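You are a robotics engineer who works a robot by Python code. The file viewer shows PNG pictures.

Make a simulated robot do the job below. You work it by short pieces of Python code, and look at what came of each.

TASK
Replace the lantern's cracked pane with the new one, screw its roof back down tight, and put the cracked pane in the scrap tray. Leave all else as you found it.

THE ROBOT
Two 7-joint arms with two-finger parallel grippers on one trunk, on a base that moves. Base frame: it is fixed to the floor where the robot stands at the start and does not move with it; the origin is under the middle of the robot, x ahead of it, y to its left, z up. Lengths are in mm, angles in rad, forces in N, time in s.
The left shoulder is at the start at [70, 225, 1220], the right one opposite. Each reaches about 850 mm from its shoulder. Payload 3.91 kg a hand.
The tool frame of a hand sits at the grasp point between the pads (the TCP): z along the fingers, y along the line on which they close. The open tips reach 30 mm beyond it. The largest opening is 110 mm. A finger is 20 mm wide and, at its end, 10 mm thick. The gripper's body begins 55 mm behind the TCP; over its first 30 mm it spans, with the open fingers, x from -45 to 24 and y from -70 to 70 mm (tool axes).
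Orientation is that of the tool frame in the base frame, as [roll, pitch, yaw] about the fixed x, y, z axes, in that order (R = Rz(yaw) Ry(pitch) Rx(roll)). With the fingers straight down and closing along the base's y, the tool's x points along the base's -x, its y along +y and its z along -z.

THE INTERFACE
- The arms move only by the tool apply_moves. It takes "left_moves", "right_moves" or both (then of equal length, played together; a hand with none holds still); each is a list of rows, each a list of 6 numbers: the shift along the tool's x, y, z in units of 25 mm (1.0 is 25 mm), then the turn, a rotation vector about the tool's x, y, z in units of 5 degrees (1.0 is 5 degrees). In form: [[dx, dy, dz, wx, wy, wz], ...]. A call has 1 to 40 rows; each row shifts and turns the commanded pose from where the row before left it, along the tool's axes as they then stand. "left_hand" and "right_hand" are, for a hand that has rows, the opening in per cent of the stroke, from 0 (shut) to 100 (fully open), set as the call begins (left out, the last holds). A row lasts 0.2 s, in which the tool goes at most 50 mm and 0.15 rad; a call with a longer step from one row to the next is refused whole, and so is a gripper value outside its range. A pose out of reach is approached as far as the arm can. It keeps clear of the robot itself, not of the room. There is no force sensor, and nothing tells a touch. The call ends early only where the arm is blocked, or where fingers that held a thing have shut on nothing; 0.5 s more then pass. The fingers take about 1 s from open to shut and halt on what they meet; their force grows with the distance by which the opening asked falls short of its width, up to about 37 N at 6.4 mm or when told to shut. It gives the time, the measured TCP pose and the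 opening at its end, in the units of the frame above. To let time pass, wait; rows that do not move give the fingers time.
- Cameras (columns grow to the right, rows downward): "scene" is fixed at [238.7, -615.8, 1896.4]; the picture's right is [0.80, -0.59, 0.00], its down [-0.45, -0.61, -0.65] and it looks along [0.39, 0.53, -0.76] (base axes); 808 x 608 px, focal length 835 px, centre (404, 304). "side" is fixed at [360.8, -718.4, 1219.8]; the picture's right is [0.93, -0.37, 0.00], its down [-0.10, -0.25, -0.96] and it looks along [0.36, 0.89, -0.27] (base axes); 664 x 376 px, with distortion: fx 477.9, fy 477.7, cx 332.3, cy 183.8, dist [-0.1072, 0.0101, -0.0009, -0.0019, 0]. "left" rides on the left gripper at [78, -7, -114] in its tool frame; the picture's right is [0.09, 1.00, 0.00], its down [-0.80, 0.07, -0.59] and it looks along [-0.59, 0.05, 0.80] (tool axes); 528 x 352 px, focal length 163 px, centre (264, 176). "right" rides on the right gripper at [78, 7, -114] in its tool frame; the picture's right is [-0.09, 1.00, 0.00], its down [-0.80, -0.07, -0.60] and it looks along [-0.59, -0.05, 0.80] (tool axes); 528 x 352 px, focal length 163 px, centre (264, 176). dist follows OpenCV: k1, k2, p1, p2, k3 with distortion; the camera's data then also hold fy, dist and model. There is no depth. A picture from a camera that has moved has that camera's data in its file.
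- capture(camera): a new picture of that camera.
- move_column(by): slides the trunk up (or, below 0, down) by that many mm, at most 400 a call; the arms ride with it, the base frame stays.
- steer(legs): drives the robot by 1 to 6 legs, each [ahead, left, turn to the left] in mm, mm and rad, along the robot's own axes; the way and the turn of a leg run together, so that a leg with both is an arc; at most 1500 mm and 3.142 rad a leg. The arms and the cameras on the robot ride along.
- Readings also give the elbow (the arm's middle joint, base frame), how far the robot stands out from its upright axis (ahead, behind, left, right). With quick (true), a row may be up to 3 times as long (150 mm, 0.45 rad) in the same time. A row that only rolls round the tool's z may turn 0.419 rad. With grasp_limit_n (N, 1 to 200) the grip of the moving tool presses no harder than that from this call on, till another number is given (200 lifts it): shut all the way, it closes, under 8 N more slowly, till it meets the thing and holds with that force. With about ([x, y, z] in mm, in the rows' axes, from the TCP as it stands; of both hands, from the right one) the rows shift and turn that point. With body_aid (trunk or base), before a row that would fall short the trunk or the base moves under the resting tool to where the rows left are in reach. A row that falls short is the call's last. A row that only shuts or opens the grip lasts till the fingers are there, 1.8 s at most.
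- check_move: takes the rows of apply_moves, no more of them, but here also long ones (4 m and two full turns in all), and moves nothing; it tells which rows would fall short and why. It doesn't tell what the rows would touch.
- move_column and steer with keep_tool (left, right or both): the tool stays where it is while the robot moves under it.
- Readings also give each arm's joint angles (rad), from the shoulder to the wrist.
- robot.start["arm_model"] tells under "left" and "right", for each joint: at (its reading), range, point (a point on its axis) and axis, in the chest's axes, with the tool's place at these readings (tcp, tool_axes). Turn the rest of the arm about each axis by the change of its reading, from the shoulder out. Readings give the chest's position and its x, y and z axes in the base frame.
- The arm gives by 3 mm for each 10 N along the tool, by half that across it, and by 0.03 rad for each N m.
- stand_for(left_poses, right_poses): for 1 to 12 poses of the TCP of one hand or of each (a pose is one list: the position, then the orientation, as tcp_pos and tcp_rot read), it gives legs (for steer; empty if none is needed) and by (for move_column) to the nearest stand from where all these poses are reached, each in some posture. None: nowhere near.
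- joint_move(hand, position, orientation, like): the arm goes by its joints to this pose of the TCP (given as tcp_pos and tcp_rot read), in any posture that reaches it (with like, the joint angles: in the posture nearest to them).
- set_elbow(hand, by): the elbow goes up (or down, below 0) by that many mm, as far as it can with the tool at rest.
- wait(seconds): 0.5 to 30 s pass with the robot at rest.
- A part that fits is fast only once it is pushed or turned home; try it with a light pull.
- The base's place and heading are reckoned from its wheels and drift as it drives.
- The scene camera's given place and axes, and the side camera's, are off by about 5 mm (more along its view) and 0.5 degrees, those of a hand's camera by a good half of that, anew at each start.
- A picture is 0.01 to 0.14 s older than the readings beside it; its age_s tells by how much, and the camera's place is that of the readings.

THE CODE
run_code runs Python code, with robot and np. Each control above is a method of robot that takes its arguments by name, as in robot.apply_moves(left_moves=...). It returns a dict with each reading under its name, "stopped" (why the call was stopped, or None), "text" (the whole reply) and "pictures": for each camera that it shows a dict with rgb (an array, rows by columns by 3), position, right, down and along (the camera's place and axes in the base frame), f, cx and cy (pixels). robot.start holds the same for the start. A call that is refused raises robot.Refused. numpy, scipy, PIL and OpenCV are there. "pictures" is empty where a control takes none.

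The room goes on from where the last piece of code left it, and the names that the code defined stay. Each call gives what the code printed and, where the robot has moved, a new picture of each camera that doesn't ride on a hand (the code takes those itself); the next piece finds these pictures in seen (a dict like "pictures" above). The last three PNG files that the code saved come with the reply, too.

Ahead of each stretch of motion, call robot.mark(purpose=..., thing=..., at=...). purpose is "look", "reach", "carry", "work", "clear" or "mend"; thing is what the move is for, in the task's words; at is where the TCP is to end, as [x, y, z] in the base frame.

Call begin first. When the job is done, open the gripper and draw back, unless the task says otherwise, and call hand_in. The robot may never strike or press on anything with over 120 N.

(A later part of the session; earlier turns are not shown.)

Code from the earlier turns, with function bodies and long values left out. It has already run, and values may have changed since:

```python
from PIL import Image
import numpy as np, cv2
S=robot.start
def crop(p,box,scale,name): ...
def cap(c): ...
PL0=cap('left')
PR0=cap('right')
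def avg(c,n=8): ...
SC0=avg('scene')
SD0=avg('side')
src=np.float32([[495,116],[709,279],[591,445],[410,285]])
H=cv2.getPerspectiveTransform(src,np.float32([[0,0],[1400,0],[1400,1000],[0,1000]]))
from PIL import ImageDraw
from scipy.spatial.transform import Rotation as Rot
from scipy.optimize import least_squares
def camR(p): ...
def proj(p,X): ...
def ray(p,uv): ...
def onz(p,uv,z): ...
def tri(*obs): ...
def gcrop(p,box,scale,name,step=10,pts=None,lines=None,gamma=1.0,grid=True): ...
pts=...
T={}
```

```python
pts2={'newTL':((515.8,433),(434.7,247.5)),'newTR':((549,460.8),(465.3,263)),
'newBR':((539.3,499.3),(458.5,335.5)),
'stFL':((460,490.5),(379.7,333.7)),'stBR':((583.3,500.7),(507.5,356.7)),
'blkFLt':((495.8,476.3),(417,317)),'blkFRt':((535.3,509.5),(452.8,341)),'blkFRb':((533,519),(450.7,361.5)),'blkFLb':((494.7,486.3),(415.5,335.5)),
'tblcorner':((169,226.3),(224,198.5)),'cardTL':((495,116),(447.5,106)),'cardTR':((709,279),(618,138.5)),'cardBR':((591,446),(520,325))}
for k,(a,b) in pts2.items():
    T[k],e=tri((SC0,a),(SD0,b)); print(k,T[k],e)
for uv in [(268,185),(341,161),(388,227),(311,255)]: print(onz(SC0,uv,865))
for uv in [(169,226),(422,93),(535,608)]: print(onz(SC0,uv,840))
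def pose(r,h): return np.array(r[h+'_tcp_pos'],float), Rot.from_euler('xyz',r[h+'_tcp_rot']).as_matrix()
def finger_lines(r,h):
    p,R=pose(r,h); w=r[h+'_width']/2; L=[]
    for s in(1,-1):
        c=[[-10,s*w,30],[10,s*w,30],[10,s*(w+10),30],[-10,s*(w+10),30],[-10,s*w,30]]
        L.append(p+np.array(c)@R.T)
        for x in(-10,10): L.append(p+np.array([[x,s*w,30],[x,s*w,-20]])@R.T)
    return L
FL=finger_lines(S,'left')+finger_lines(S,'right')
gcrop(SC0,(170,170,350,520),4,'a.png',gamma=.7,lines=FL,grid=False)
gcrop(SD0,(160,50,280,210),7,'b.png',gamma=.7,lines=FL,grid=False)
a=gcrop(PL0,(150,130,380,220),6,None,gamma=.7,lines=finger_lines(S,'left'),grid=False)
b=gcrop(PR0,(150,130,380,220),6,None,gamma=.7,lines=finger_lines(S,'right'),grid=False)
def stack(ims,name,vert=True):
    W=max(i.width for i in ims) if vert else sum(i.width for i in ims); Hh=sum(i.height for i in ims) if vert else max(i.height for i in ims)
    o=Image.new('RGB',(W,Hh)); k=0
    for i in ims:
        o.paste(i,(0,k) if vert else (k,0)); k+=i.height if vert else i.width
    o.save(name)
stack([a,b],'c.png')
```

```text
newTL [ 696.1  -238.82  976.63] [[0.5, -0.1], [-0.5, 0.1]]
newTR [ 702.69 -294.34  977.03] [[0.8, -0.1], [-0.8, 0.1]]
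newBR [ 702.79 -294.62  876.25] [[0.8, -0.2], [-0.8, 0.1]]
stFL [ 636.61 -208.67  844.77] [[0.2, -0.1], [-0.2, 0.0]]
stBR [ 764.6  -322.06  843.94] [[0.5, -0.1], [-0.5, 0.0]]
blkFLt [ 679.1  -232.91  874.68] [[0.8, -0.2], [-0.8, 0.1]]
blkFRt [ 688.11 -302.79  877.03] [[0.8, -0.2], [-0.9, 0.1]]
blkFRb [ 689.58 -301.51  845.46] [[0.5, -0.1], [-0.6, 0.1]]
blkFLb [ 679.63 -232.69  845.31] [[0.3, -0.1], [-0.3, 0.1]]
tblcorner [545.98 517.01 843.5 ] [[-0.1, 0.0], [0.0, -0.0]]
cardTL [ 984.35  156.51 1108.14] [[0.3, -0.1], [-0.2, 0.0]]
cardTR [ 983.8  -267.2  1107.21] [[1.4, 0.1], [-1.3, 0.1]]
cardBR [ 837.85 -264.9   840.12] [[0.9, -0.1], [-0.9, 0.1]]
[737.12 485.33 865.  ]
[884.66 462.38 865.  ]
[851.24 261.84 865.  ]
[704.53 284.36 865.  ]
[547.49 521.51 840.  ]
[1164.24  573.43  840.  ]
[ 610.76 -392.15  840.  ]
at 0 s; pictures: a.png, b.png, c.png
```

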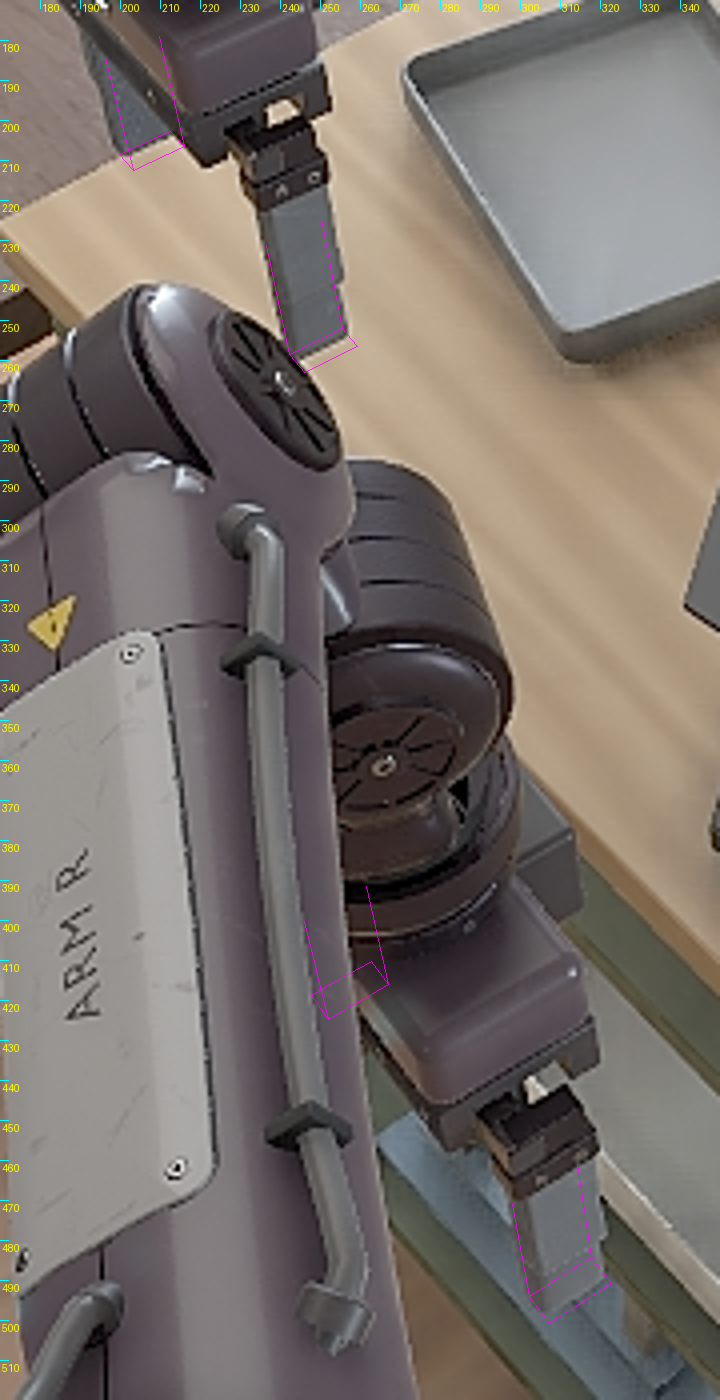

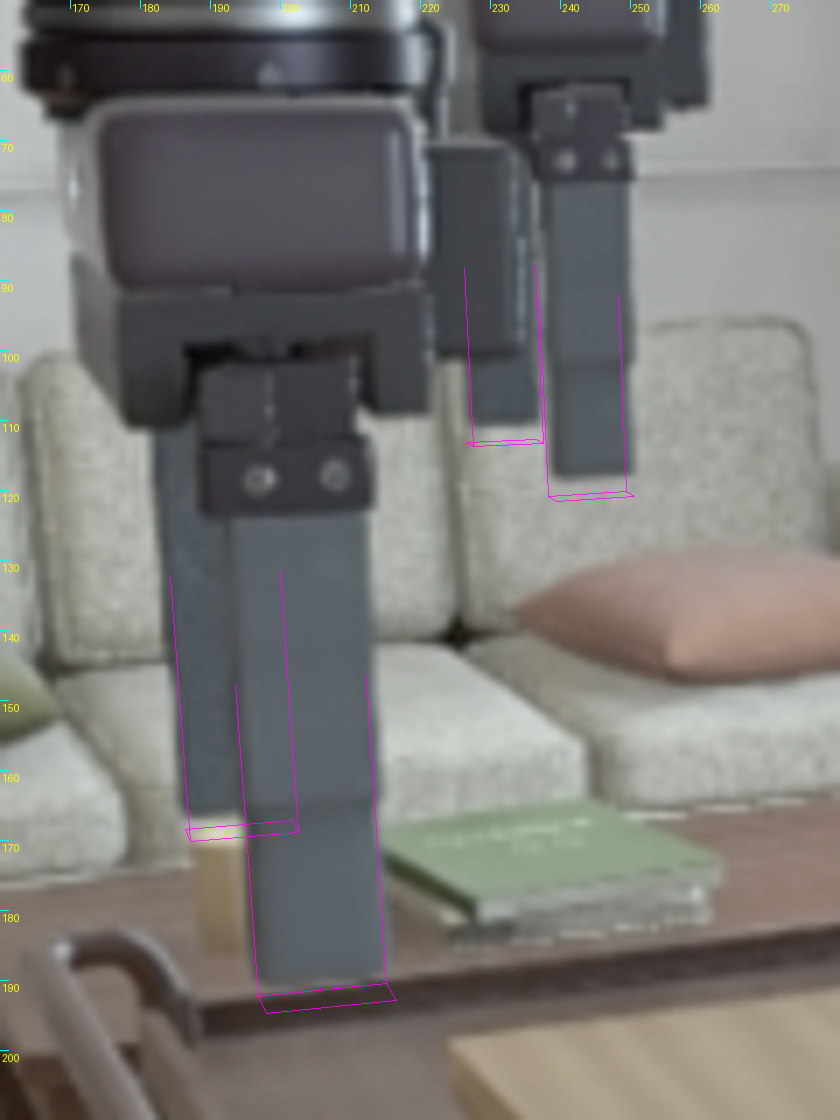

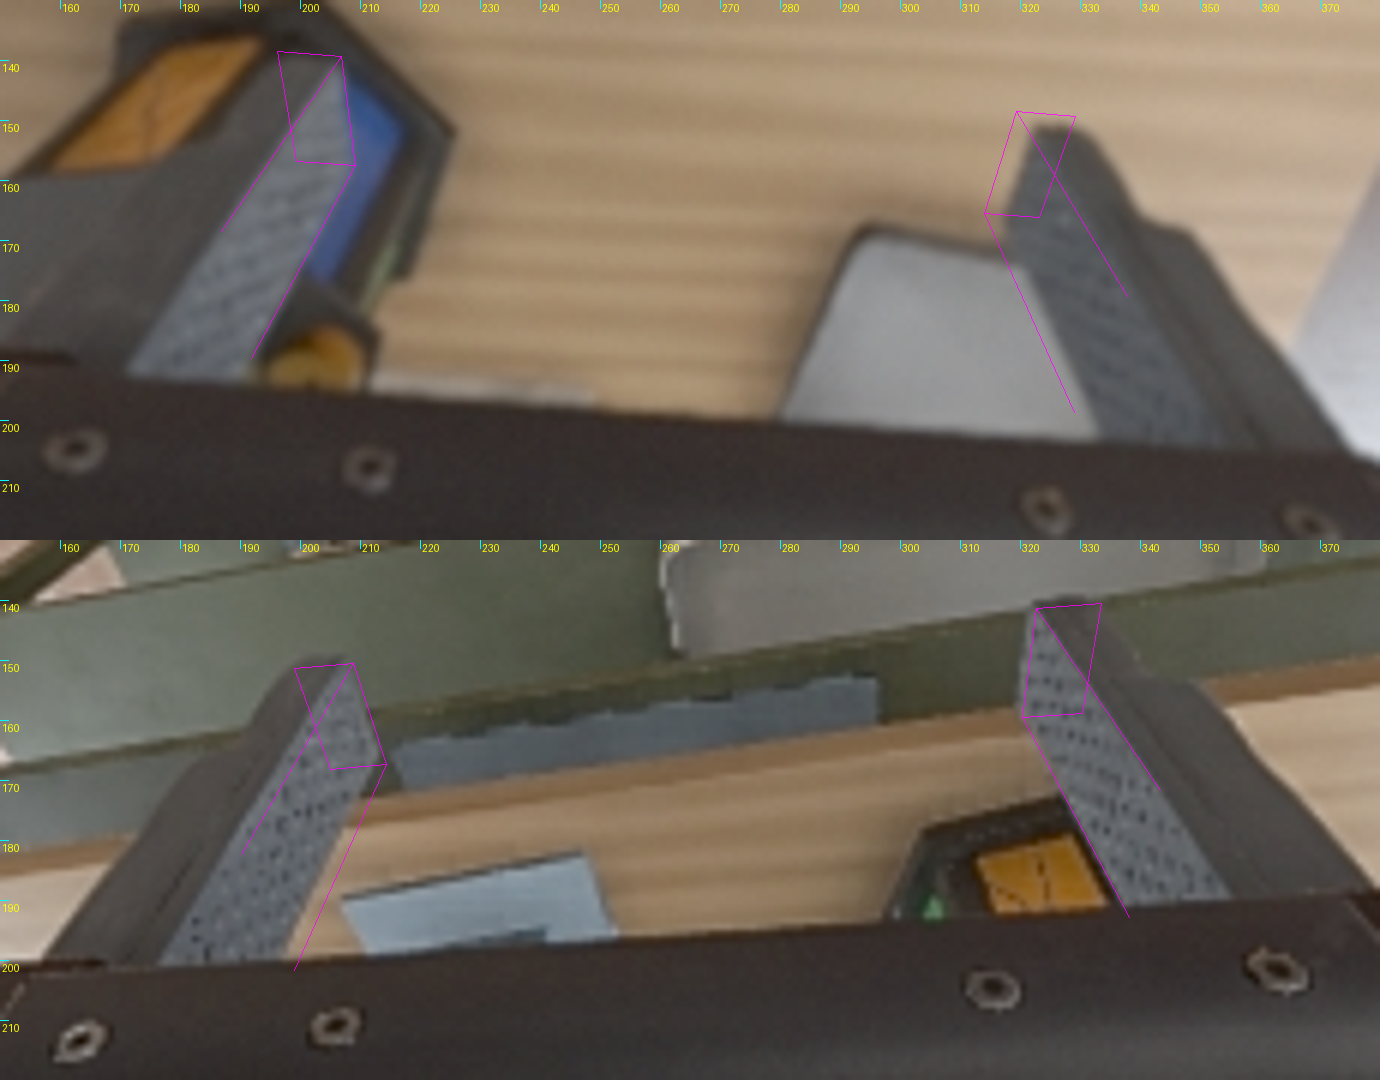

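```python
AM=S['arm_model']
def fk(h,q,full=False):
    m=AM[h]; R=np.eye(3); t=np.zeros(3); P=[]
    for i in range(7):
        a=np.array(m['axis'][i]); a/=np.linalg.norm(a); p=np.array(m['point'][i])
        P.append(R@p+t)
        Ri=cv2.Rodrigues(a*(q[i]-m['at'][i]))[0]
        t=R@(p-Ri@p)+t; R=R@Ri
    tcp=R@np.array(m['tcp'])+t; Rt=R@np.array(m['tool_axes']).T
    return (tcp,Rt,np.array(P)) if full else (tcp,Rt)
def Rdown(yaw):  # yaw=0: start orientation (closing along y, camera toward -x)
    return Rot.from_euler('z',yaw,degrees=True).as_matrix()@np.diag([-1.,1,-1])
def ik(h,p,R,chest,q0=None,free_roll=False,w=1.0):
    m=AM[h]; lo,hi=np.array(m['range']).T; q0=np.array(m['at'] if q0 is None else q0,float)
    mid=(lo+hi)/2; half=(hi-lo)/2
    def f(q):
        t,Rt=fk(h,q)
        e=np.cross(Rt[:,2],R[:,2]) if free_roll else Rot.from_matrix(Rt@R.T).as_rotvec()
        return np.r_[t+chest-p,300*e,w*((q-mid)/half)**4]
    s=least_squares(f,np.clip(q0,lo+1e-3,hi-1e-3),bounds=(lo,hi),max_nfev=100)
    return s.x,np.linalg.norm(s.fun[:6]),np.min(np.minimum(s.x-lo,hi-s.x)[:6])
tg={'right':{'nutR':(708,-54,1030),'nutL':(679,75,1030),'knob':(693,10,1070),'knob+':(693,10,1130),'pane+':(637,-3,1160),'new':(699,-266,985),'tbl':(690,-140,870)},
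    'left':{'nutL':(679,75,1030),'knob':(693,10,1070),'pane':(637,-3,1000),'pane+':(637,-3,1160),'new':(699,-266,985),'new+':(699,-266,1060),'tbl':(670,180,870)}}
for dx in(170,240):
  for dz in (0,100,200):
    ch=np.array([4+dx,0,1220.5+dz]); print('dx,dz',dx,dz)
    for h in tg:
        print(' ',h,[(k,)+tuple(np.round(ik(h,np.array(p),Rdown(0),ch,free_roll=True)[1:],2).tolist()) for k,p in tg[h].items()])
```

```text
dx,dz 170 0
  right [('nutR', 0.0, 0.32), ('nutL', 0.01, 0.23), ('knob', 0.0, 0.33), ('knob+', 0.01, 0.33), ('pane+', 0.0, 0.33), ('new', 0.0, 0.23), ('tbl', 0.0, 0.32)]
  left [('nutL', 0.0, 0.33), ('knob', 0.0, 0.33), ('pane', 0.0, 0.37), ('pane+', 0.0, 0.34), ('new', 88.12, 0.0), ('new+', 89.55, 0.0), ('tbl', 0.0, 0.31)]
dx,dz 170 100
  right [('nutR', 0.0, 0.33), ('nutL', 0.01, 0.23), ('knob', 0.0, 0.33), ('knob+', 0.0, 0.34), ('pane+', 0.0, 0.36), ('new', 0.0, 0.28), ('tbl', 0.0, 0.36)]
  left [('nutL', 0.0, 0.34), ('knob', 0.0, 0.34), ('pane', 0.0, 0.36), ('pane+', 0.0, 0.37), ('new', 91.25, 0.0), ('new+', 88.34, 0.0), ('tbl', 0.0, 0.36)]
dx,dz 170 200
  right [('nutR', 0.0, 0.33), ('nutL', 0.01, 0.21), ('knob', 0.0, 0.32), ('knob+', 0.0, 0.33), ('pane+', 0.0, 0.37), ('new', 0.0, 0.35), ('tbl', 0.0, 0.41)]
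  left [('nutL', 0.0, 0.34), ('knob', 0.0, 0.33), ('pane', 0.0, 0.34), ('pane+', 0.0, 0.37), ('new', 93.79, 0.0), ('new+', 92.75, 0.0), ('tbl', 0.0, 0.43)]
dx,dz 240 0
  right [('nutR', 0.0, 0.35), ('nutL', 0.0, 0.33), ('knob', 0.0, 0.37), ('knob+', 0.0, 0.36), ('pane+', 0.0, 0.34), ('new', 0.0, 0.2), ('tbl', 0.0, 0.33)]
  left [('nutL', 0.0, 0.34), ('knob', 0.0, 0.37), ('pane', 0.0, 0.4), ('pane+', 0.0, 0.35), ('new', 67.18, 0.0), ('new+', 68.19, 0.0), ('tbl', 0.0, 0.31)]
dx,dz 240 100
  right [('nutR', 0.0, 0.35), ('nutL', 0.0, 0.32), ('knob', 0.0, 0.37), ('knob+', 0.0, 0.38), ('pane+', 0.0, 0.39), ('new', 0.0, 0.26), ('tbl', 0.0, 0.36)]
  left [('nutL', 0.0, 0.35), ('knob', 0.0, 0.37), ('pane', 0.0, 0.38), ('pane+', 0.0, 0.39), ('new', 69.57, 0.0), ('new+', 67.38, 0.0), ('tbl', 0.0, 0.36)]
dx,dz 240 200
  right [('nutR', 0.0, 0.35), ('nutL', 0.0, 0.3), ('knob', 0.0, 0.36), ('knob+', 0.0, 0.37), ('pane+', 0.0, 0.4), ('new', 0.0, 0.35), ('tbl', 0.0, 0.43)]
  left [('nutL', 0.0, 0.35), ('knob', 0.0, 0.36), ('pane', 0.0, 0.36), ('pane+', 0.0, 0.4), ('new', 72.82, 0.0), ('new+', 70.78, 0.0), ('tbl', 0.0, 0.44)]
at 0 s; pictures: none, as the robot has not moved
```

```python
print('base front',onz(PR0,(280,34),150),onz(PR0,(280,34),300))
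def Rlay(az,el,camleft=True):
    az,el=np.radians([az,el]); z=np.array([np.cos(az)*np.cos(el),np.sin(az)*np.cos(el),-np.sin(el)])
    x=np.array([-np.sin(az),np.cos(az),0])*(1 if camleft else -1); return np.array([x,np.cross(z,x),z]).T
def test(dx,dy,hd,dz):
    Rb=Rot.from_euler('z',hd,degrees=True).as_matrix(); b=np.array([dx,dy,0]); ch=np.array([9.5,0,1217.3+dz])
    out=[]
    Rl=Rlay(35,27); pl=np.array([794,373,842])+np.array([np.cos(.61),np.sin(.61),0])*66-Rl[:,2]*142
    L=[('right','nutR',(708,-54,1030),Rdown(0),True),('right','knob',(693,10,1070),Rdown(0),True),('right','park',(700,-520,1130),Rdown(0),True),('right','tbl',(690,-140,870),Rdown(0),True),
       ('left','nutL',(679,75,1030),Rdown(0),True),('left','tbl',(650,180,870),Rdown(0),True),('left','pane',(637,-3,1000),Rdown(-77.3),False),('left','pane+',(637,-3,1160),Rdown(-77.3),False),
       ('left','new',(699,-266,985),Rdown(-83.2),False),('left','new+',(699,-266,1060),Rdown(-83.2),False),('left','lay',pl,Rl,False)]
    for h,k,p,R,fr in L:
        q0=np.array(AM[h]['at']); q0[6]=1.
        q,e,m=ik(h,Rb.T@(np.array(p)-b),Rb.T@R,ch,q0,free_roll=fr)
        out.append(f"{k} {e:.0f}/{m:.2f}"+('' if fr else f"/j7={q[6]:.1f}"))
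    print((dx,dy,hd,dz),' | '.join(out))
for a in [(230,-120,0,100),(230,-170,0,100),(200,-170,0,100),(200,-60,-12,100),(200,0,-20,100),(200,-100,-10,100),(200,-60,-15,120),(220,-30,-15,120)]: test(*a)
```

```text
base front [259.51 -52.51 150.  ] [270.86 -64.4  300.  ]
(230, -120, 0, 100) nutR 0/0.32 | knob 0/0.13 | park 0/0.05 | tbl 0/0.35 | nutL 0/0.28 | tbl 0/0.36 | pane 0/0.33/j7=1.6 | pane+ 0/0.30/j7=1.7 | new 0/0.05/j7=1.5 | new+ 0/0.06/j7=1.6 | lay 0/0.82/j7=0.0
(230, -170, 0, 100) nutR 0/0.15 | knob 7/0.00 | park 0/0.09 | tbl 0/0.33 | nutL 0/0.24 | tbl 0/0.37 | pane 0/0.30/j7=1.5 | pane+ 0/0.24/j7=1.6 | new 0/0.22/j7=1.6 | new+ 0/0.23/j7=1.6 | lay 0/0.89/j7=0.1
(200, -170, 0, 100) nutR 0/0.10 | knob 17/0.00 | park 0/0.12 | tbl 0/0.32 | nutL 0/0.25 | tbl 0/0.37 | pane 0/0.30/j7=1.4 | pane+ 0/0.25/j7=1.5 | new 0/0.18/j7=1.5 | new+ 0/0.19/j7=1.5 | lay 0/0.81/j7=0.3
(200, -60, -12, 100) nutR 0/0.14 | knob 2/0.00 | park 0/0.16 | tbl 0/0.32 | nutL 0/0.25 | tbl 0/0.37 | pane 0/0.31/j7=1.7 | pane+ 0/0.27/j7=1.8 | new 0/0.10/j7=1.5 | new+ 0/0.12/j7=1.6 | lay 0/0.75/j7=0.0
(200, 0, -20, 100) nutR 0/0.10 | knob 4/0.00 | park 0/0.11 | tbl 0/0.30 | nutL 0/0.24 | tbl 0/0.38 | pane 0/0.31/j7=1.9 | pane+ 0/0.27/j7=1.9 | new 0/0.08/j7=1.6 | new+ 0/0.11/j7=1.7 | lay 9/0.00/j7=1.7
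(200, -100, -10, 100) nutR 0/0.06 | knob 17/0.00 | park 0/0.17 | tbl 0/0.31 | nutL 0/0.23 | tbl 0/0.38 | pane 0/0.30/j7=1.6 | pane+ 0/0.24/j7=1.7 | new 0/0.21/j7=1.6 | new+ 0/0.22/j7=1.6 | lay 0/0.80/j7=0.1
(200, -60, -15, 120) nutR 0/0.05 | knob 16/0.00 | park 0/0.19 | tbl 0/0.29 | nutL 0/0.23 | tbl 0/0.42 | pane 0/0.30/j7=1.7 | pane+ 0/0.25/j7=1.8 | new 0/0.19/j7=1.6 | new+ 0/0.21/j7=1.7 | lay 0/0.75/j7=0.1
(220, -30, -15, 120) nutR 0/0.19 | knob 0/0.03 | park 0/0.17 | tbl 0/0.33 | nutL 0/0.26 | tbl 0/0.41 | pane 0/0.32/j7=1.8 | pane+ 0/0.29/j7=1.9 | new 0/0.09/j7=1.6 | new+ 0/0.11/j7=1.7 | lay 0/0.49/j7=-0.2
at 0 s; pictures: none, as the robot has not moved
```

```python
def P6(p,R): return [float(x) for x in p]+Rot.from_matrix(R).as_euler('xyz').tolist()
def tilt(R,deg): return R@Rot.from_euler('y',deg,degrees=True).as_matrix()
for tl in (0,-8,-15):
  Rn=tilt(Rdown(-83.2),tl); print(tl,Rn[:,2])
  r=robot.stand_for(left_poses=[P6((679,75,1030),Rdown(-77)),P6((637,-3,1000),Rdown(-77.3)),P6((637,-3,1160),Rdown(-77.3)),P6((699,-266,985),Rn),P6((699,-266,1060),Rn),P6((650,180,870),Rdown(-77))],
     right_poses=[P6((708,-54,1030),Rdown(103)),P6((693,10,1070),Rdown(60)),P6((693,10,1120),Rdown(60)),P6((690,-140,870),Rdown(60))])
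  print(r['text'])
for dx in (200,230,260):
 for dy in (-80,-100,-120):
  for dz in (100,170):
    ch=np.array([9.5+dx,dy,1217.3+dz]); o=[]
    for tl in(0,-8,-15):
        q0=np.array(AM['left']['at']); q0[6]=1.
        q,e,m=ik('left',np.array([699,-266,985]),tilt(Rdown(-83.2),tl),ch,q0); o.append(f'{e:.0f}/{m:.2f}')
    q,e,m=ik('right',np.array([693,10,1075]),Rdown(0),ch,free_roll=True); 
    print(dx,dy,dz,o,f'knob {e:.0f}/{m:.2f}',q)
```

```text
0 [ 0.  0. -1.]
legs: None
by: None
-8 [ 0.02 -0.14 -0.99]
legs: [[225.0, 0.0, 0.0], [0.0, 0.0, -0.262]]
by: 200.0
-15 [ 0.03 -0.26 -0.97]
legs: [[300.0, 75.0, 0.0], [0.0, 0.0, -0.524]]
by: 0.0
200 -80 100 ['26/0.00', '1/0.00', '0/0.15'] knob 0/0.22 [ 1.96 -0.18 -2.07  1.26 -1.14  0.54  0.47]
200 -80 170 ['30/0.00', '6/0.00', '0/0.10'] knob 0/0.22 [ 1.76 -0.19 -2.05  1.18 -1.16  0.37  0.38]
200 -100 100 ['13/0.00', '0/0.08', '0/0.22'] knob 0/0.15 [ 1.95 -0.25 -2.07  1.18 -1.15  0.56  0.46]
200 -100 170 ['18/0.00', '0/0.03', '0/0.19'] knob 0/0.15 [ 1.74 -0.25 -2.04  1.09 -1.18  0.38  0.36]
200 -120 100 ['0/0.00', '0/0.16', '0/0.29'] knob 0/0.08 [ 1.94 -0.32 -2.08  1.09 -1.16  0.59  0.44]
200 -120 170 ['5/0.00', '0/0.13', '0/0.26'] knob 0/0.07 [ 1.72 -0.33 -2.05  0.99 -1.2   0.41  0.35]
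230 -80 100 ['15/0.00', '0/0.06', '0/0.19'] knob 0/0.26 [ 1.99 -0.14 -2.04  1.4  -1.12  0.5   0.47]
230 -80 170 ['21/0.00', '0/0.02', '0/0.17'] knob 0/0.25 [ 1.78 -0.15 -2.03  1.33 -1.14  0.32  0.37]
230 -100 100 ['2/0.00', '0/0.14', '0/0.27'] knob 0/0.20 [ 1.98 -0.21 -2.03  1.32 -1.13  0.52  0.46]
230 -100 170 ['8/0.00', '0/0.11', '0/0.24'] knob 0/0.19 [ 1.77 -0.21 -2.02  1.25 -1.16  0.34  0.36]
230 -120 100 ['0/0.05', '0/0.21', '0/0.33'] knob 0/0.13 [ 1.96 -0.27 -2.03  1.24 -1.15  0.54  0.44]
230 -120 170 ['0/0.01', '0/0.19', '0/0.32'] knob 0/0.12 [ 1.75 -0.28 -2.01  1.16 -1.18  0.35  0.34]
260 -80 100 ['7/0.00', '0/0.10', '0/0.23'] knob 0/0.29 [ 2.02 -0.12 -2.01  1.53 -1.1   0.47  0.47]
260 -80 170 ['11/0.00', '0/0.08', '0/0.21'] knob 0/0.27 [ 1.8  -0.13 -2.01  1.45 -1.13  0.29  0.37]
260 -100 100 ['0/0.01', '0/0.17', '0/0.29'] knob 0/0.22 [ 2.   -0.18 -2.    1.45 -1.11  0.48  0.46]
260 -100 170 ['0/0.00', '0/0.15', '0/0.28'] knob 0/0.21 [ 1.79 -0.19 -2.    1.38 -1.14  0.3   0.35]
260 -120 100 ['0/0.08', '0/0.23', '0/0.36'] knob 0/0.16 [ 1.99 -0.24 -1.99  1.37 -1.13  0.5   0.44]
260 -120 170 ['0/0.07', '0/0.22', '0/0.35'] knob 0/0.15 [ 1.77 -0.25 -1.99  1.29 -1.16  0.31  0.33]
at 0 s; pictures: scene, side
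```

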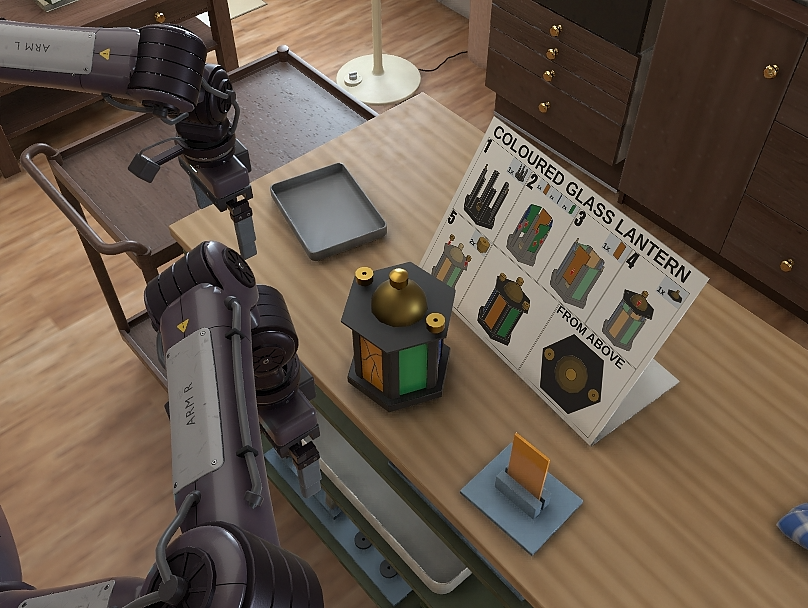

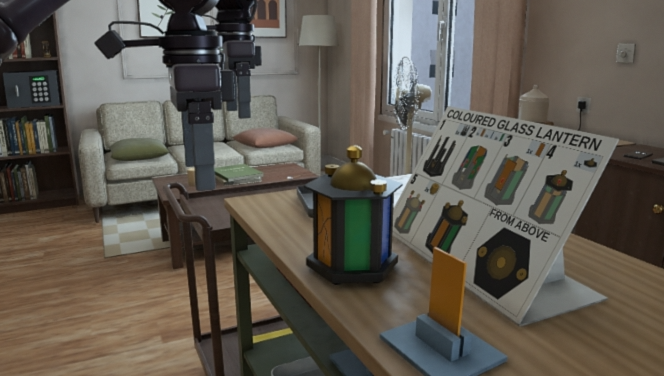

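```python
robot.mark(purpose='reach',thing="lantern's roof nuts",at=[776,80,1263])
r=robot.move_column(by=130)
r=robot.steer(legs=[[245,-100,0]]); print(r['text'])
CUR=r
LOG=[]
def snap(tag,cams=('scene','side','left','right'),n=4):
    global CUR
    d={'tag':tag}
    for c in cams: d[c]=avg(c,n)
    d['r']={k:v for k,v in CUR.items() if k!='pictures'}
    LOG.append(d); return d
LOG.append({'tag':'start','scene':SC0,'side':SD0,'left':PL0,'right':PR0,'r':S})
d=snap('stand')
crop(d['left'],(0,0,528,352),2.5,'a.png'); crop(d['right'],(0,0,528,352),2.5,'b.png')
print(robot.capture(camera='left').keys())
```

```text
time_s: 5.0
left_tcp_pos: [782.2, 74.5, 1262.8]
left_tcp_rot: [-3.14, -0.003, 3.135]
left_width: 110.0
left_joint angles: [2.307, 0.464, -2.129, 1.485, -1.461, 0.654, 2.442]
left_elbow: [532.9, 240.6, 1528.0]
right_tcp_pos: [670.3, -247.7, 1231.0]
right_tcp_rot: [-3.141, -0.003, 3.137]
right_width: 110.1
right_joint angles: [2.264, 0.66, -1.89, 1.998, -1.464, 0.538, 2.85]
right_elbow: [511.5, -495.4, 1504.9]
trunk travel left (down, up): [-845.0, 95.0]
robot x, y, heading: [247.8, -99.9, -0.006]
stands out: [586.0, 265.0, 424.0, 466.0]
chest position: [256.0, -102.3, 1348.9]
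chest axes: [[1.0, -0.0057, -0.0053], [0.0058, 1.0, 0.0004], [0.0053, -0.0004, 1.0]]
dict_keys(['stopped', 'text', 'taken', 'pictures'])
at 5 s; pictures: scene, side, a.png, b.png
```

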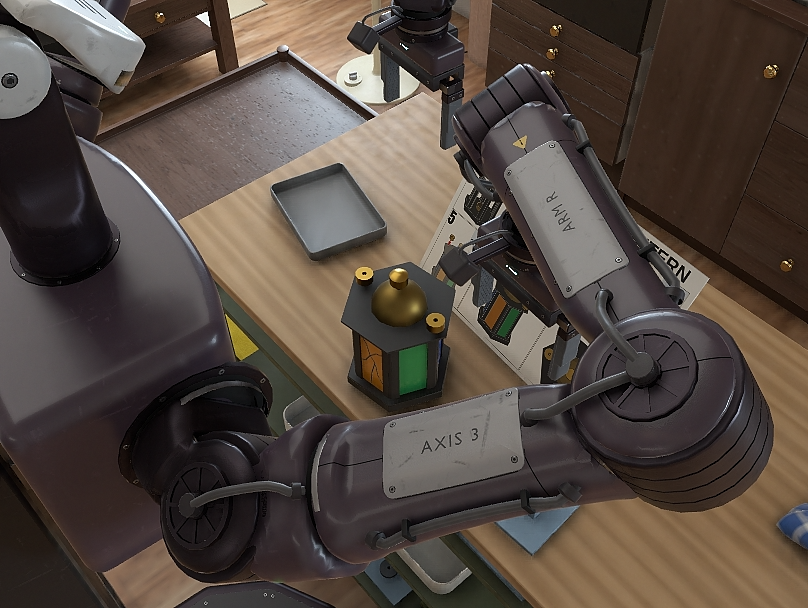

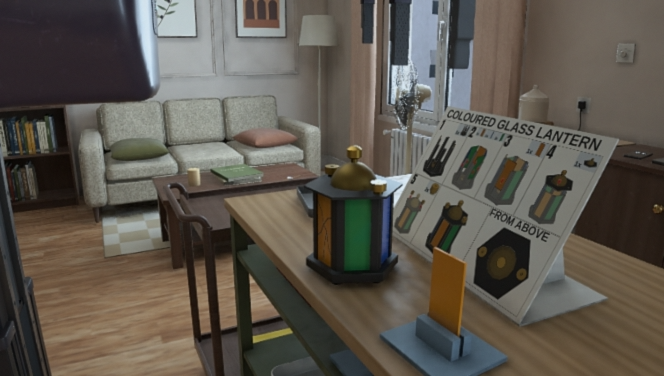

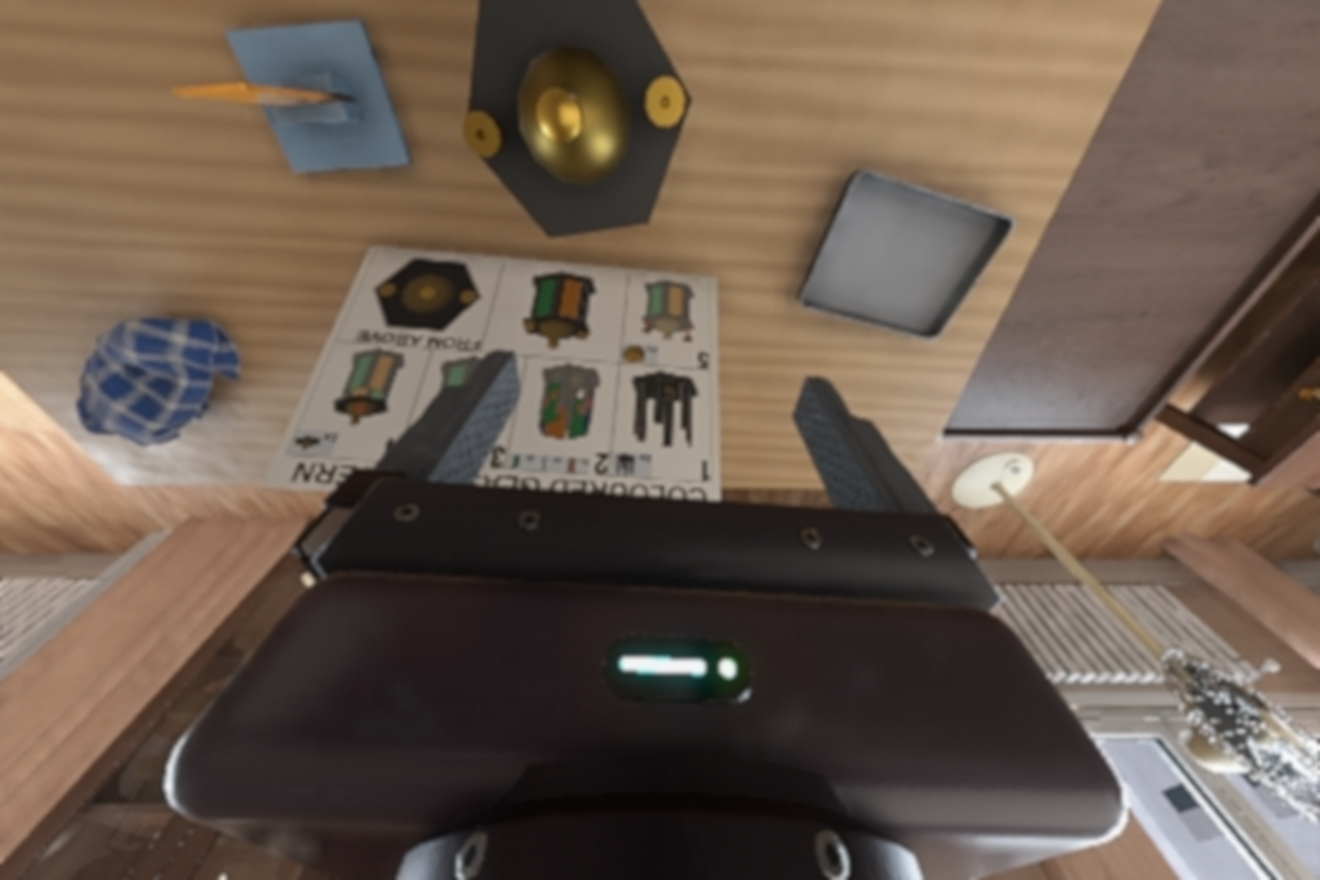

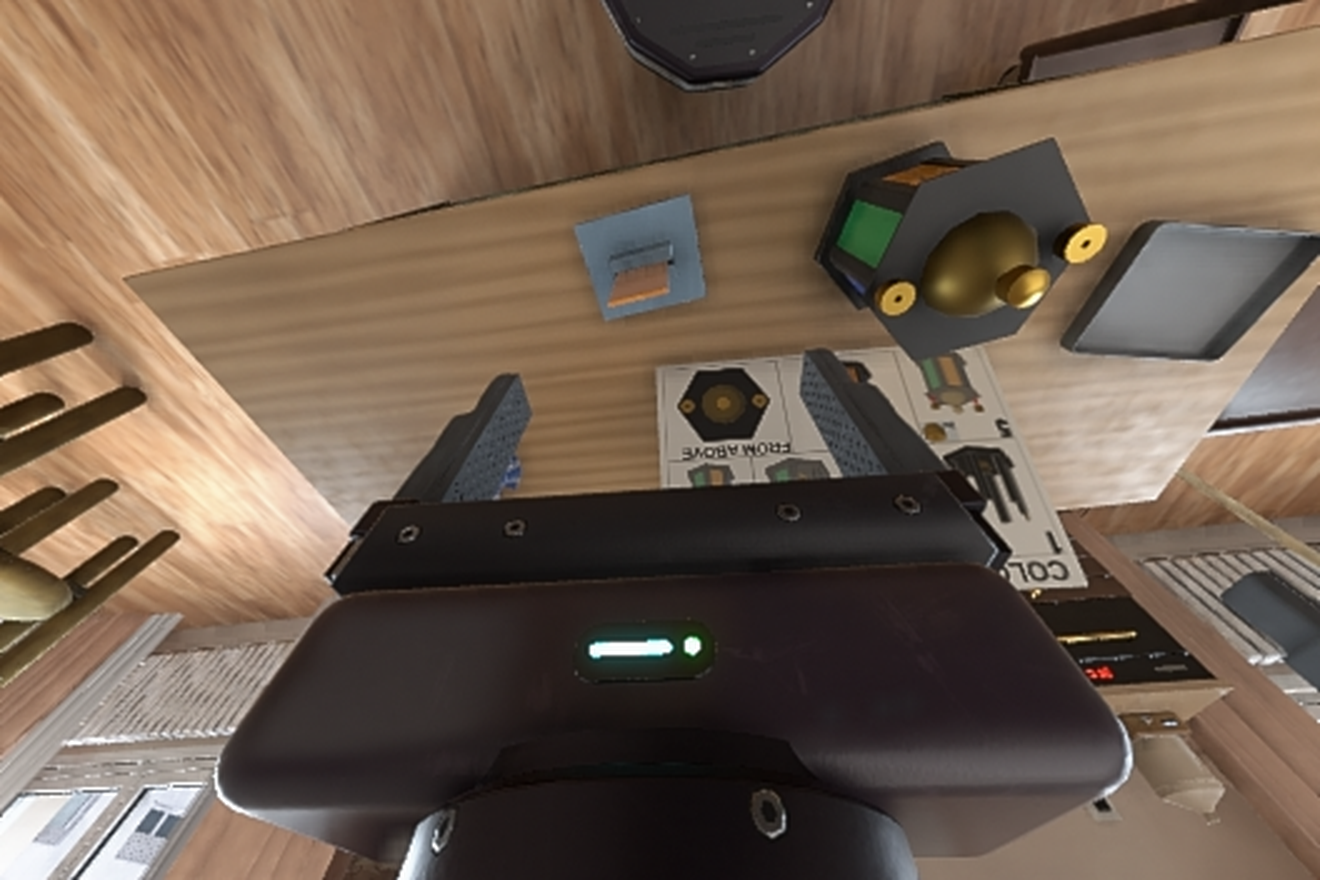

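```python
D1=LOG[-1]
gcrop(D1['left'],(60,0,290,110),6,'a.png',gamma=.7)
gcrop(D1['right'],(315,45,455,155),9,'b.png',gamma=.7)
gcrop(D1['right'],(220,70,300,160),10,'c.png',gamma=.7)
for h in('left','right'):
  for d in LOG:
    p,R=pose(d['r'],h); c=d[h]; print(h,R.T@(c['position']-p),np.round(camR(c)@R,4).tolist())
print(D1['scene']['position'],D1['side']['position'])
```

```text
left [  78.81   -6.08 -115.92] [[0.0875, 0.9962, 0.0011], [-0.8015, 0.071, -0.5938], [-0.5916, 0.051, 0.8046]]
left [  78.29   -8.2  -114.75] [[0.0866, 0.9962, -0.0022], [-0.8016, 0.0684, -0.5939], [-0.5915, 0.0531, 0.8046]]
right [  79.72    5.8  -113.22] [[-0.0886, 0.9961, 0.0025], [-0.8013, -0.0698, -0.5942], [-0.5917, -0.0546, 0.8043]]
right [  78.97    6.47 -112.97] [[-0.0898, 0.996, -0.0002], [-0.8005, -0.0723, -0.595], [-0.5926, -0.0532, 0.8037]]
[ 238.7 -615.8 1896.4] [ 360.8 -718.4 1219.8]
at 5 s; pictures: a.png, b.png, c.png
```

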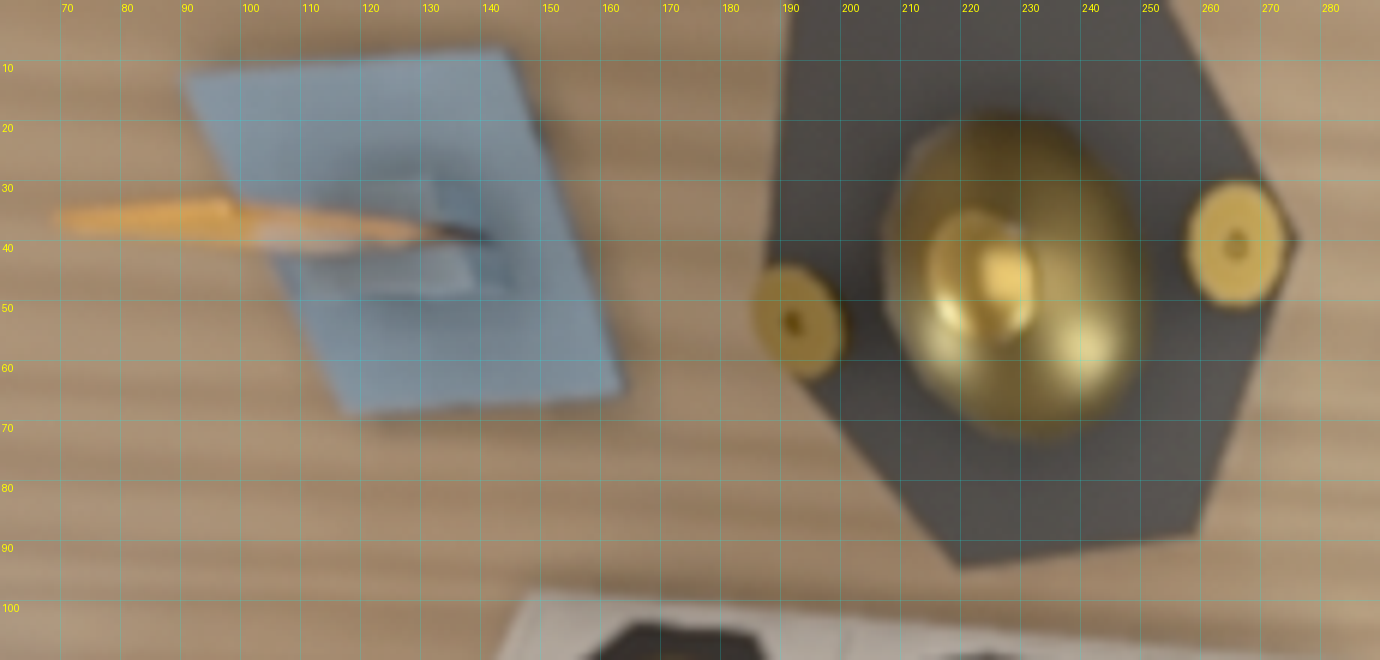

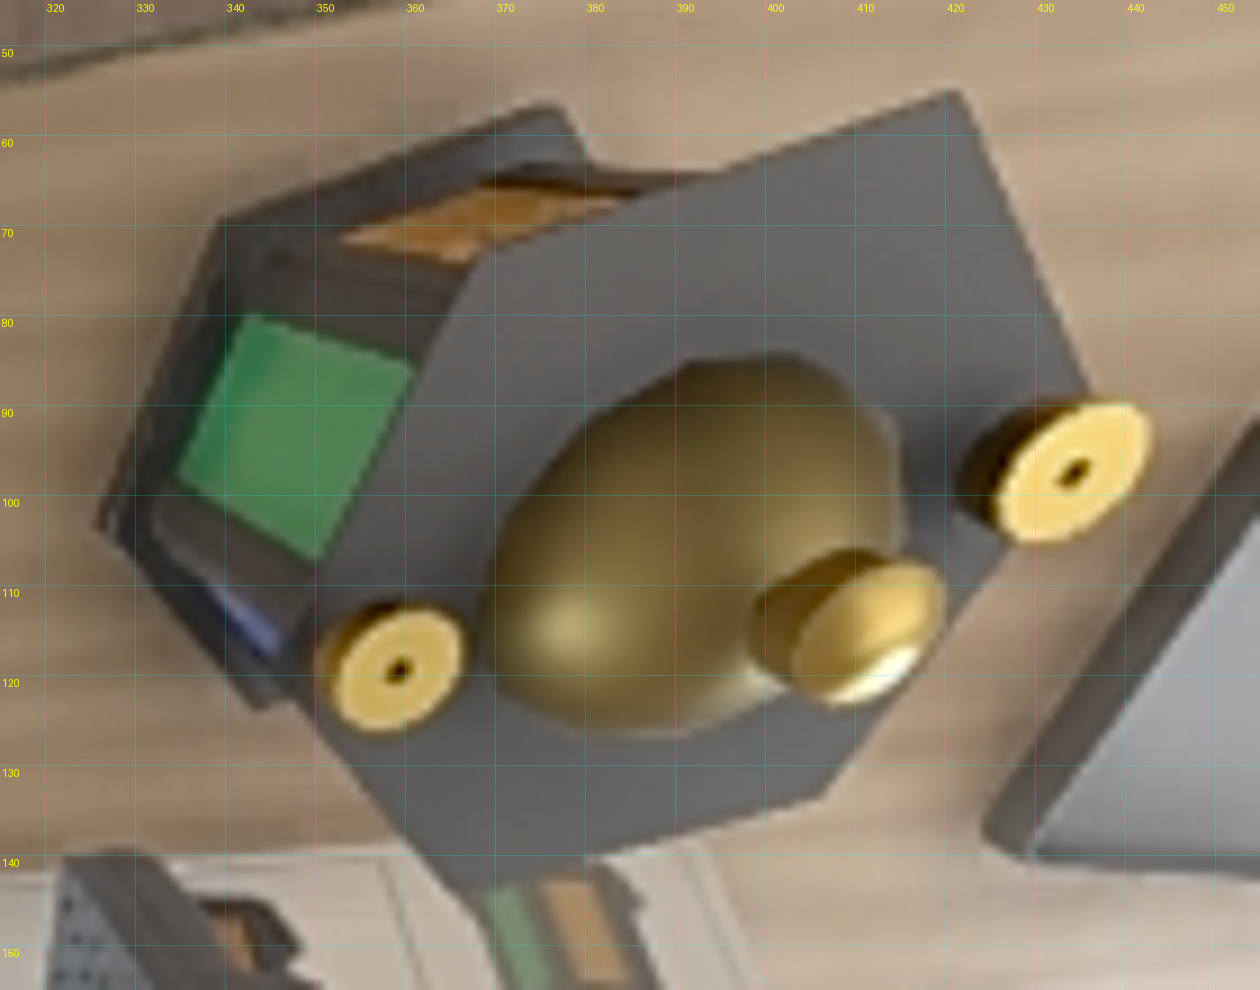

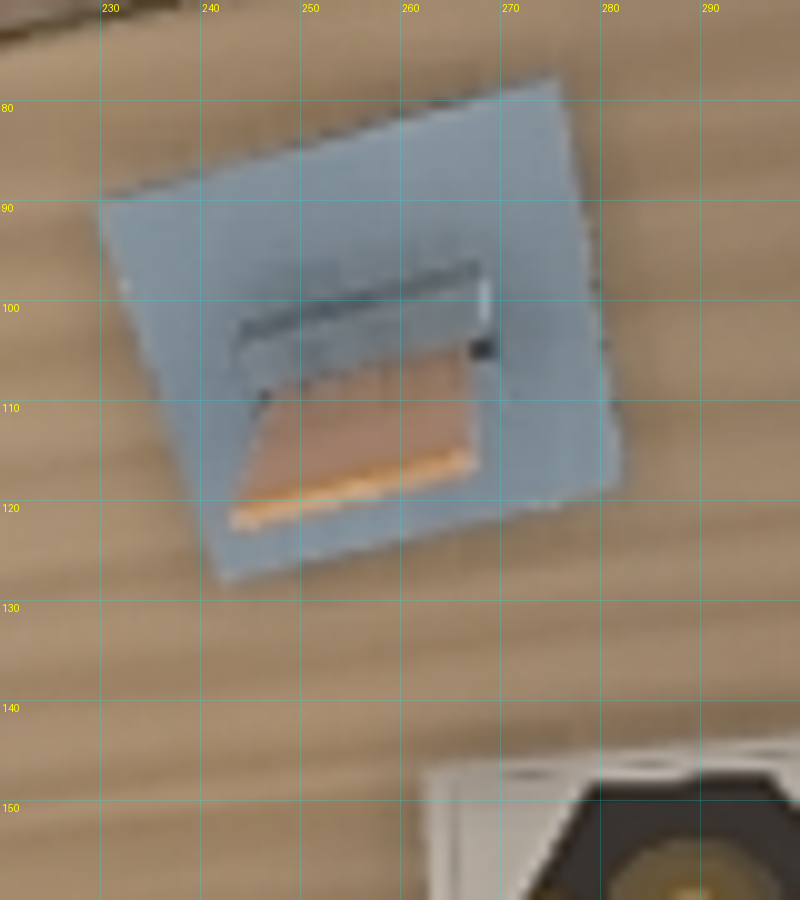

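```python
oL={'nutL':(266,40.8),'nutR':(192.2,53.6),'roofL':(276.8,40),'roofBL':(259.3,89),'roofBR':(219.8,95.3),'stFR':(90.5,12.8),'stFL':(144,7.8),'stBL':(164,65.6),'stBR':(117.3,69),'newTL':(98.7,35.5),'newTR':(69.3,37.3),'cardBR':(147.7,98.2)}
oR={'nutL':(434.4,97.3),'nutR':(359.3,119.3),'roofFL':(421.4,54.7),'roofBL':(406.3,133.6),'roofFR':(368.2,73.6),'baseFL':(377,56.3),'greenBL':(342.5,79.7),'greenBR':(334.3,97.8),'paneBR':(352.5,71.5),
    'stFR':(229.3,90.2),'stFL':(276,77.6),'stBL':(282.4,118.6),'stBR':(242,128.4),'newTL':(267.6,116),'newTR':(243,122.2),'cardBR':(262.3,146.7)}
for k in oR:
    if k in oL: print(k,*tri((D1['left'],oL[k]),(D1['right'],oR[k])),T.get(k))
obs=[(c,k,np.array(uv[i],float)) for dct in (pts,pts2) for k,uv in dct.items() for i,c in enumerate(('scene','side')) if k not in('cardTL','cardTR','knob')]
obs+=[('left',k,np.array(v)) for k,v in oL.items()]+[('right',k,np.array(v)) for k,v in oR.items()]+[('scene','stFR',np.array([532.5,554.5])),('scene','roofBL',np.array([410.3,261.7]))]
from collections import Counter
cnt=Counter(k for c,k,_ in obs); keys=[k for k in cnt if cnt[k]>1]; obs=[o for o in obs if o[1] in keys]
def adj(p,x):
    q=dict(p); M=camR(p)@Rot.from_rotvec(x[3:6]).as_matrix().T
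    q['position']=p['position']+x[:3]; q['right'],q['down'],q['along']=M; return q
cams=['scene','side','left','right']
X0=np.array([tri(*[(D1[c],uv) for c,kk,uv in obs if kk==k])[0] for k in keys])
def res(x):
    C={c:adj(D1[c],x[6*i:6*i+6]) for i,c in enumerate(cams)}; X=x[24:].reshape(-1,3)
    o=[(proj(C[c],X[keys.index(k)])[0]-uv)/.4 for c,k,uv in obs]
    return np.r_[np.ravel(o),x[:24]/np.array(([6]*3+[.009]*3)*2+([2]*3+[.005]*3)*2)]
s=least_squares(res,np.r_[np.zeros(24),X0.ravel()],x_scale='jac',loss='soft_l1')
print(s.x[:24].reshape(4,6)*[1,1,1,1e3,1e3,1e3]); T1=dict(zip(keys,s.x[24:].reshape(-1,3)))
for k in keys: print(k,T1[k])
CC={c:adj(D1[c],s.x[6*i:6*i+6]) for i,c in enumerate(cams)}; xc0=s.x[:24].copy()
```

```text
nutL [ 682.3    68.82 1013.6 ] [[-0.1, 0.3], [0.2, -0.3]] [ 678.77   74.95 1017.19]
nutR [ 710.33  -60.76 1014.84] [[-0.1, 0.2], [0.1, -0.2]] [ 707.84  -54.26 1016.78]
roofBL [759.54  61.78 995.83] [[-0.1, 0.1], [0.1, -0.1]] None
stFR [ 655.63 -341.8   848.2 ] [[-0.0, 0.7], [0.1, -0.5]] None
stFL [ 637.73 -213.64  850.59] [[-0.1, 0.8], [0.2, -0.7]] [ 636.61 -208.67  844.77]
stBL [ 745.94 -199.96  848.41] [[-0.1, 0.4], [0.1, -0.3]] None
stBR [ 763.09 -325.34  852.77] [[-0.1, 0.2], [0.0, -0.2]] [ 764.6  -322.06  843.94]
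newTL [ 697.41 -242.98  977.57] [[-0.0, 0.2], [0.0, -0.2]] [ 696.1  -238.82  976.63]
newTR [ 704.97 -298.82  978.47] [[-0.1, 0.5], [0.1, -0.4]] [ 702.69 -294.34  977.03]
cardBR [ 831.45 -269.35  851.06] [[-0.1, 0.2], [0.0, -0.2]] [ 837.85 -264.9   840.12]
[[ 7.41 -2.08  0.88 -2.48  5.91 -4.34]
 [ 3.36 -0.7  -7.19  1.75 -2.45 -2.07]
 [-0.14  0.17 -0.86  1.44 -4.06  1.5 ]
 [-0.75  0.12  1.51 -1.71  0.84 -3.32]]
nutL [ 683.28   69.41 1013.2 ]
nutR [ 711.54  -60.14 1013.19]
roofFL [614.97  29.14 994.66]
roofFR [634.49 -53.   993.63]
roofR [715.17 -80.42 993.98]
roofBR [779.74 -20.66 992.77]
baseFL [616.66  28.97 859.05]
baseFR [634.57 -52.72 862.32]
baseR [714.23 -78.13 861.92]
baseBR [776.13 -21.28 859.12]
paneBR [642.83 -26.19 861.14]
greenBL [659.23 -44.6  858.45]
greenBR [700.71 -58.59 859.1 ]
newTL [ 698.93 -244.32  973.28]
newTR [ 705.6  -300.    973.84]
newBR [ 704.03 -301.43  875.32]
stFL [ 638.68 -215.42  843.7 ]
stBR [ 765.14 -329.07  843.73]
blkFLt [ 680.96 -239.77  873.41]
blkFRt [ 689.43 -309.53  876.12]
blkFRb [ 690.48 -308.6   845.35]
blkFLb [ 681.18 -239.85  844.65]
tblcorner [551.76 509.63 841.03]
cardBR [ 836.58 -273.33  841.1 ]
roofBL [760.88  62.64 994.06]
stFR [ 656.93 -344.6   841.61]
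stBL [ 747.93 -200.93  842.64]
at 5 s; pictures: none, as the robot has not moved
```

```python
def circ(c,r,z,n=37): 
    a=np.linspace(0,2*np.pi,n); return np.stack([c[0]+r*np.cos(a),c[1]+r*np.sin(a),np.full(n,z)],1)
LC=(T1['nutL']+T1['nutR'])[:2]/2
L=[]
for k in('nutL','nutR'): L+=[circ(T1[k],13,1013.2),circ(T1[k],13,1001.2),circ(T1[k],7,994)]
L+=[circ(LC,39,994),circ(LC,13,1056.5),circ(LC,13,1042.5)]
gcrop(CC['scene'],(330,250,470,360),9,'a.png',gamma=.7,lines=L,grid=False)
gcrop(CC['side'],(295,135,415,205),10,'b.png',gamma=.7,lines=L,grid=False)
gcrop(CC['right'],(315,45,455,155),9,'c.png',gamma=.7,lines=L,grid=False)
```

```text
at 5 s; pictures: a.png, b.png, c.png
```

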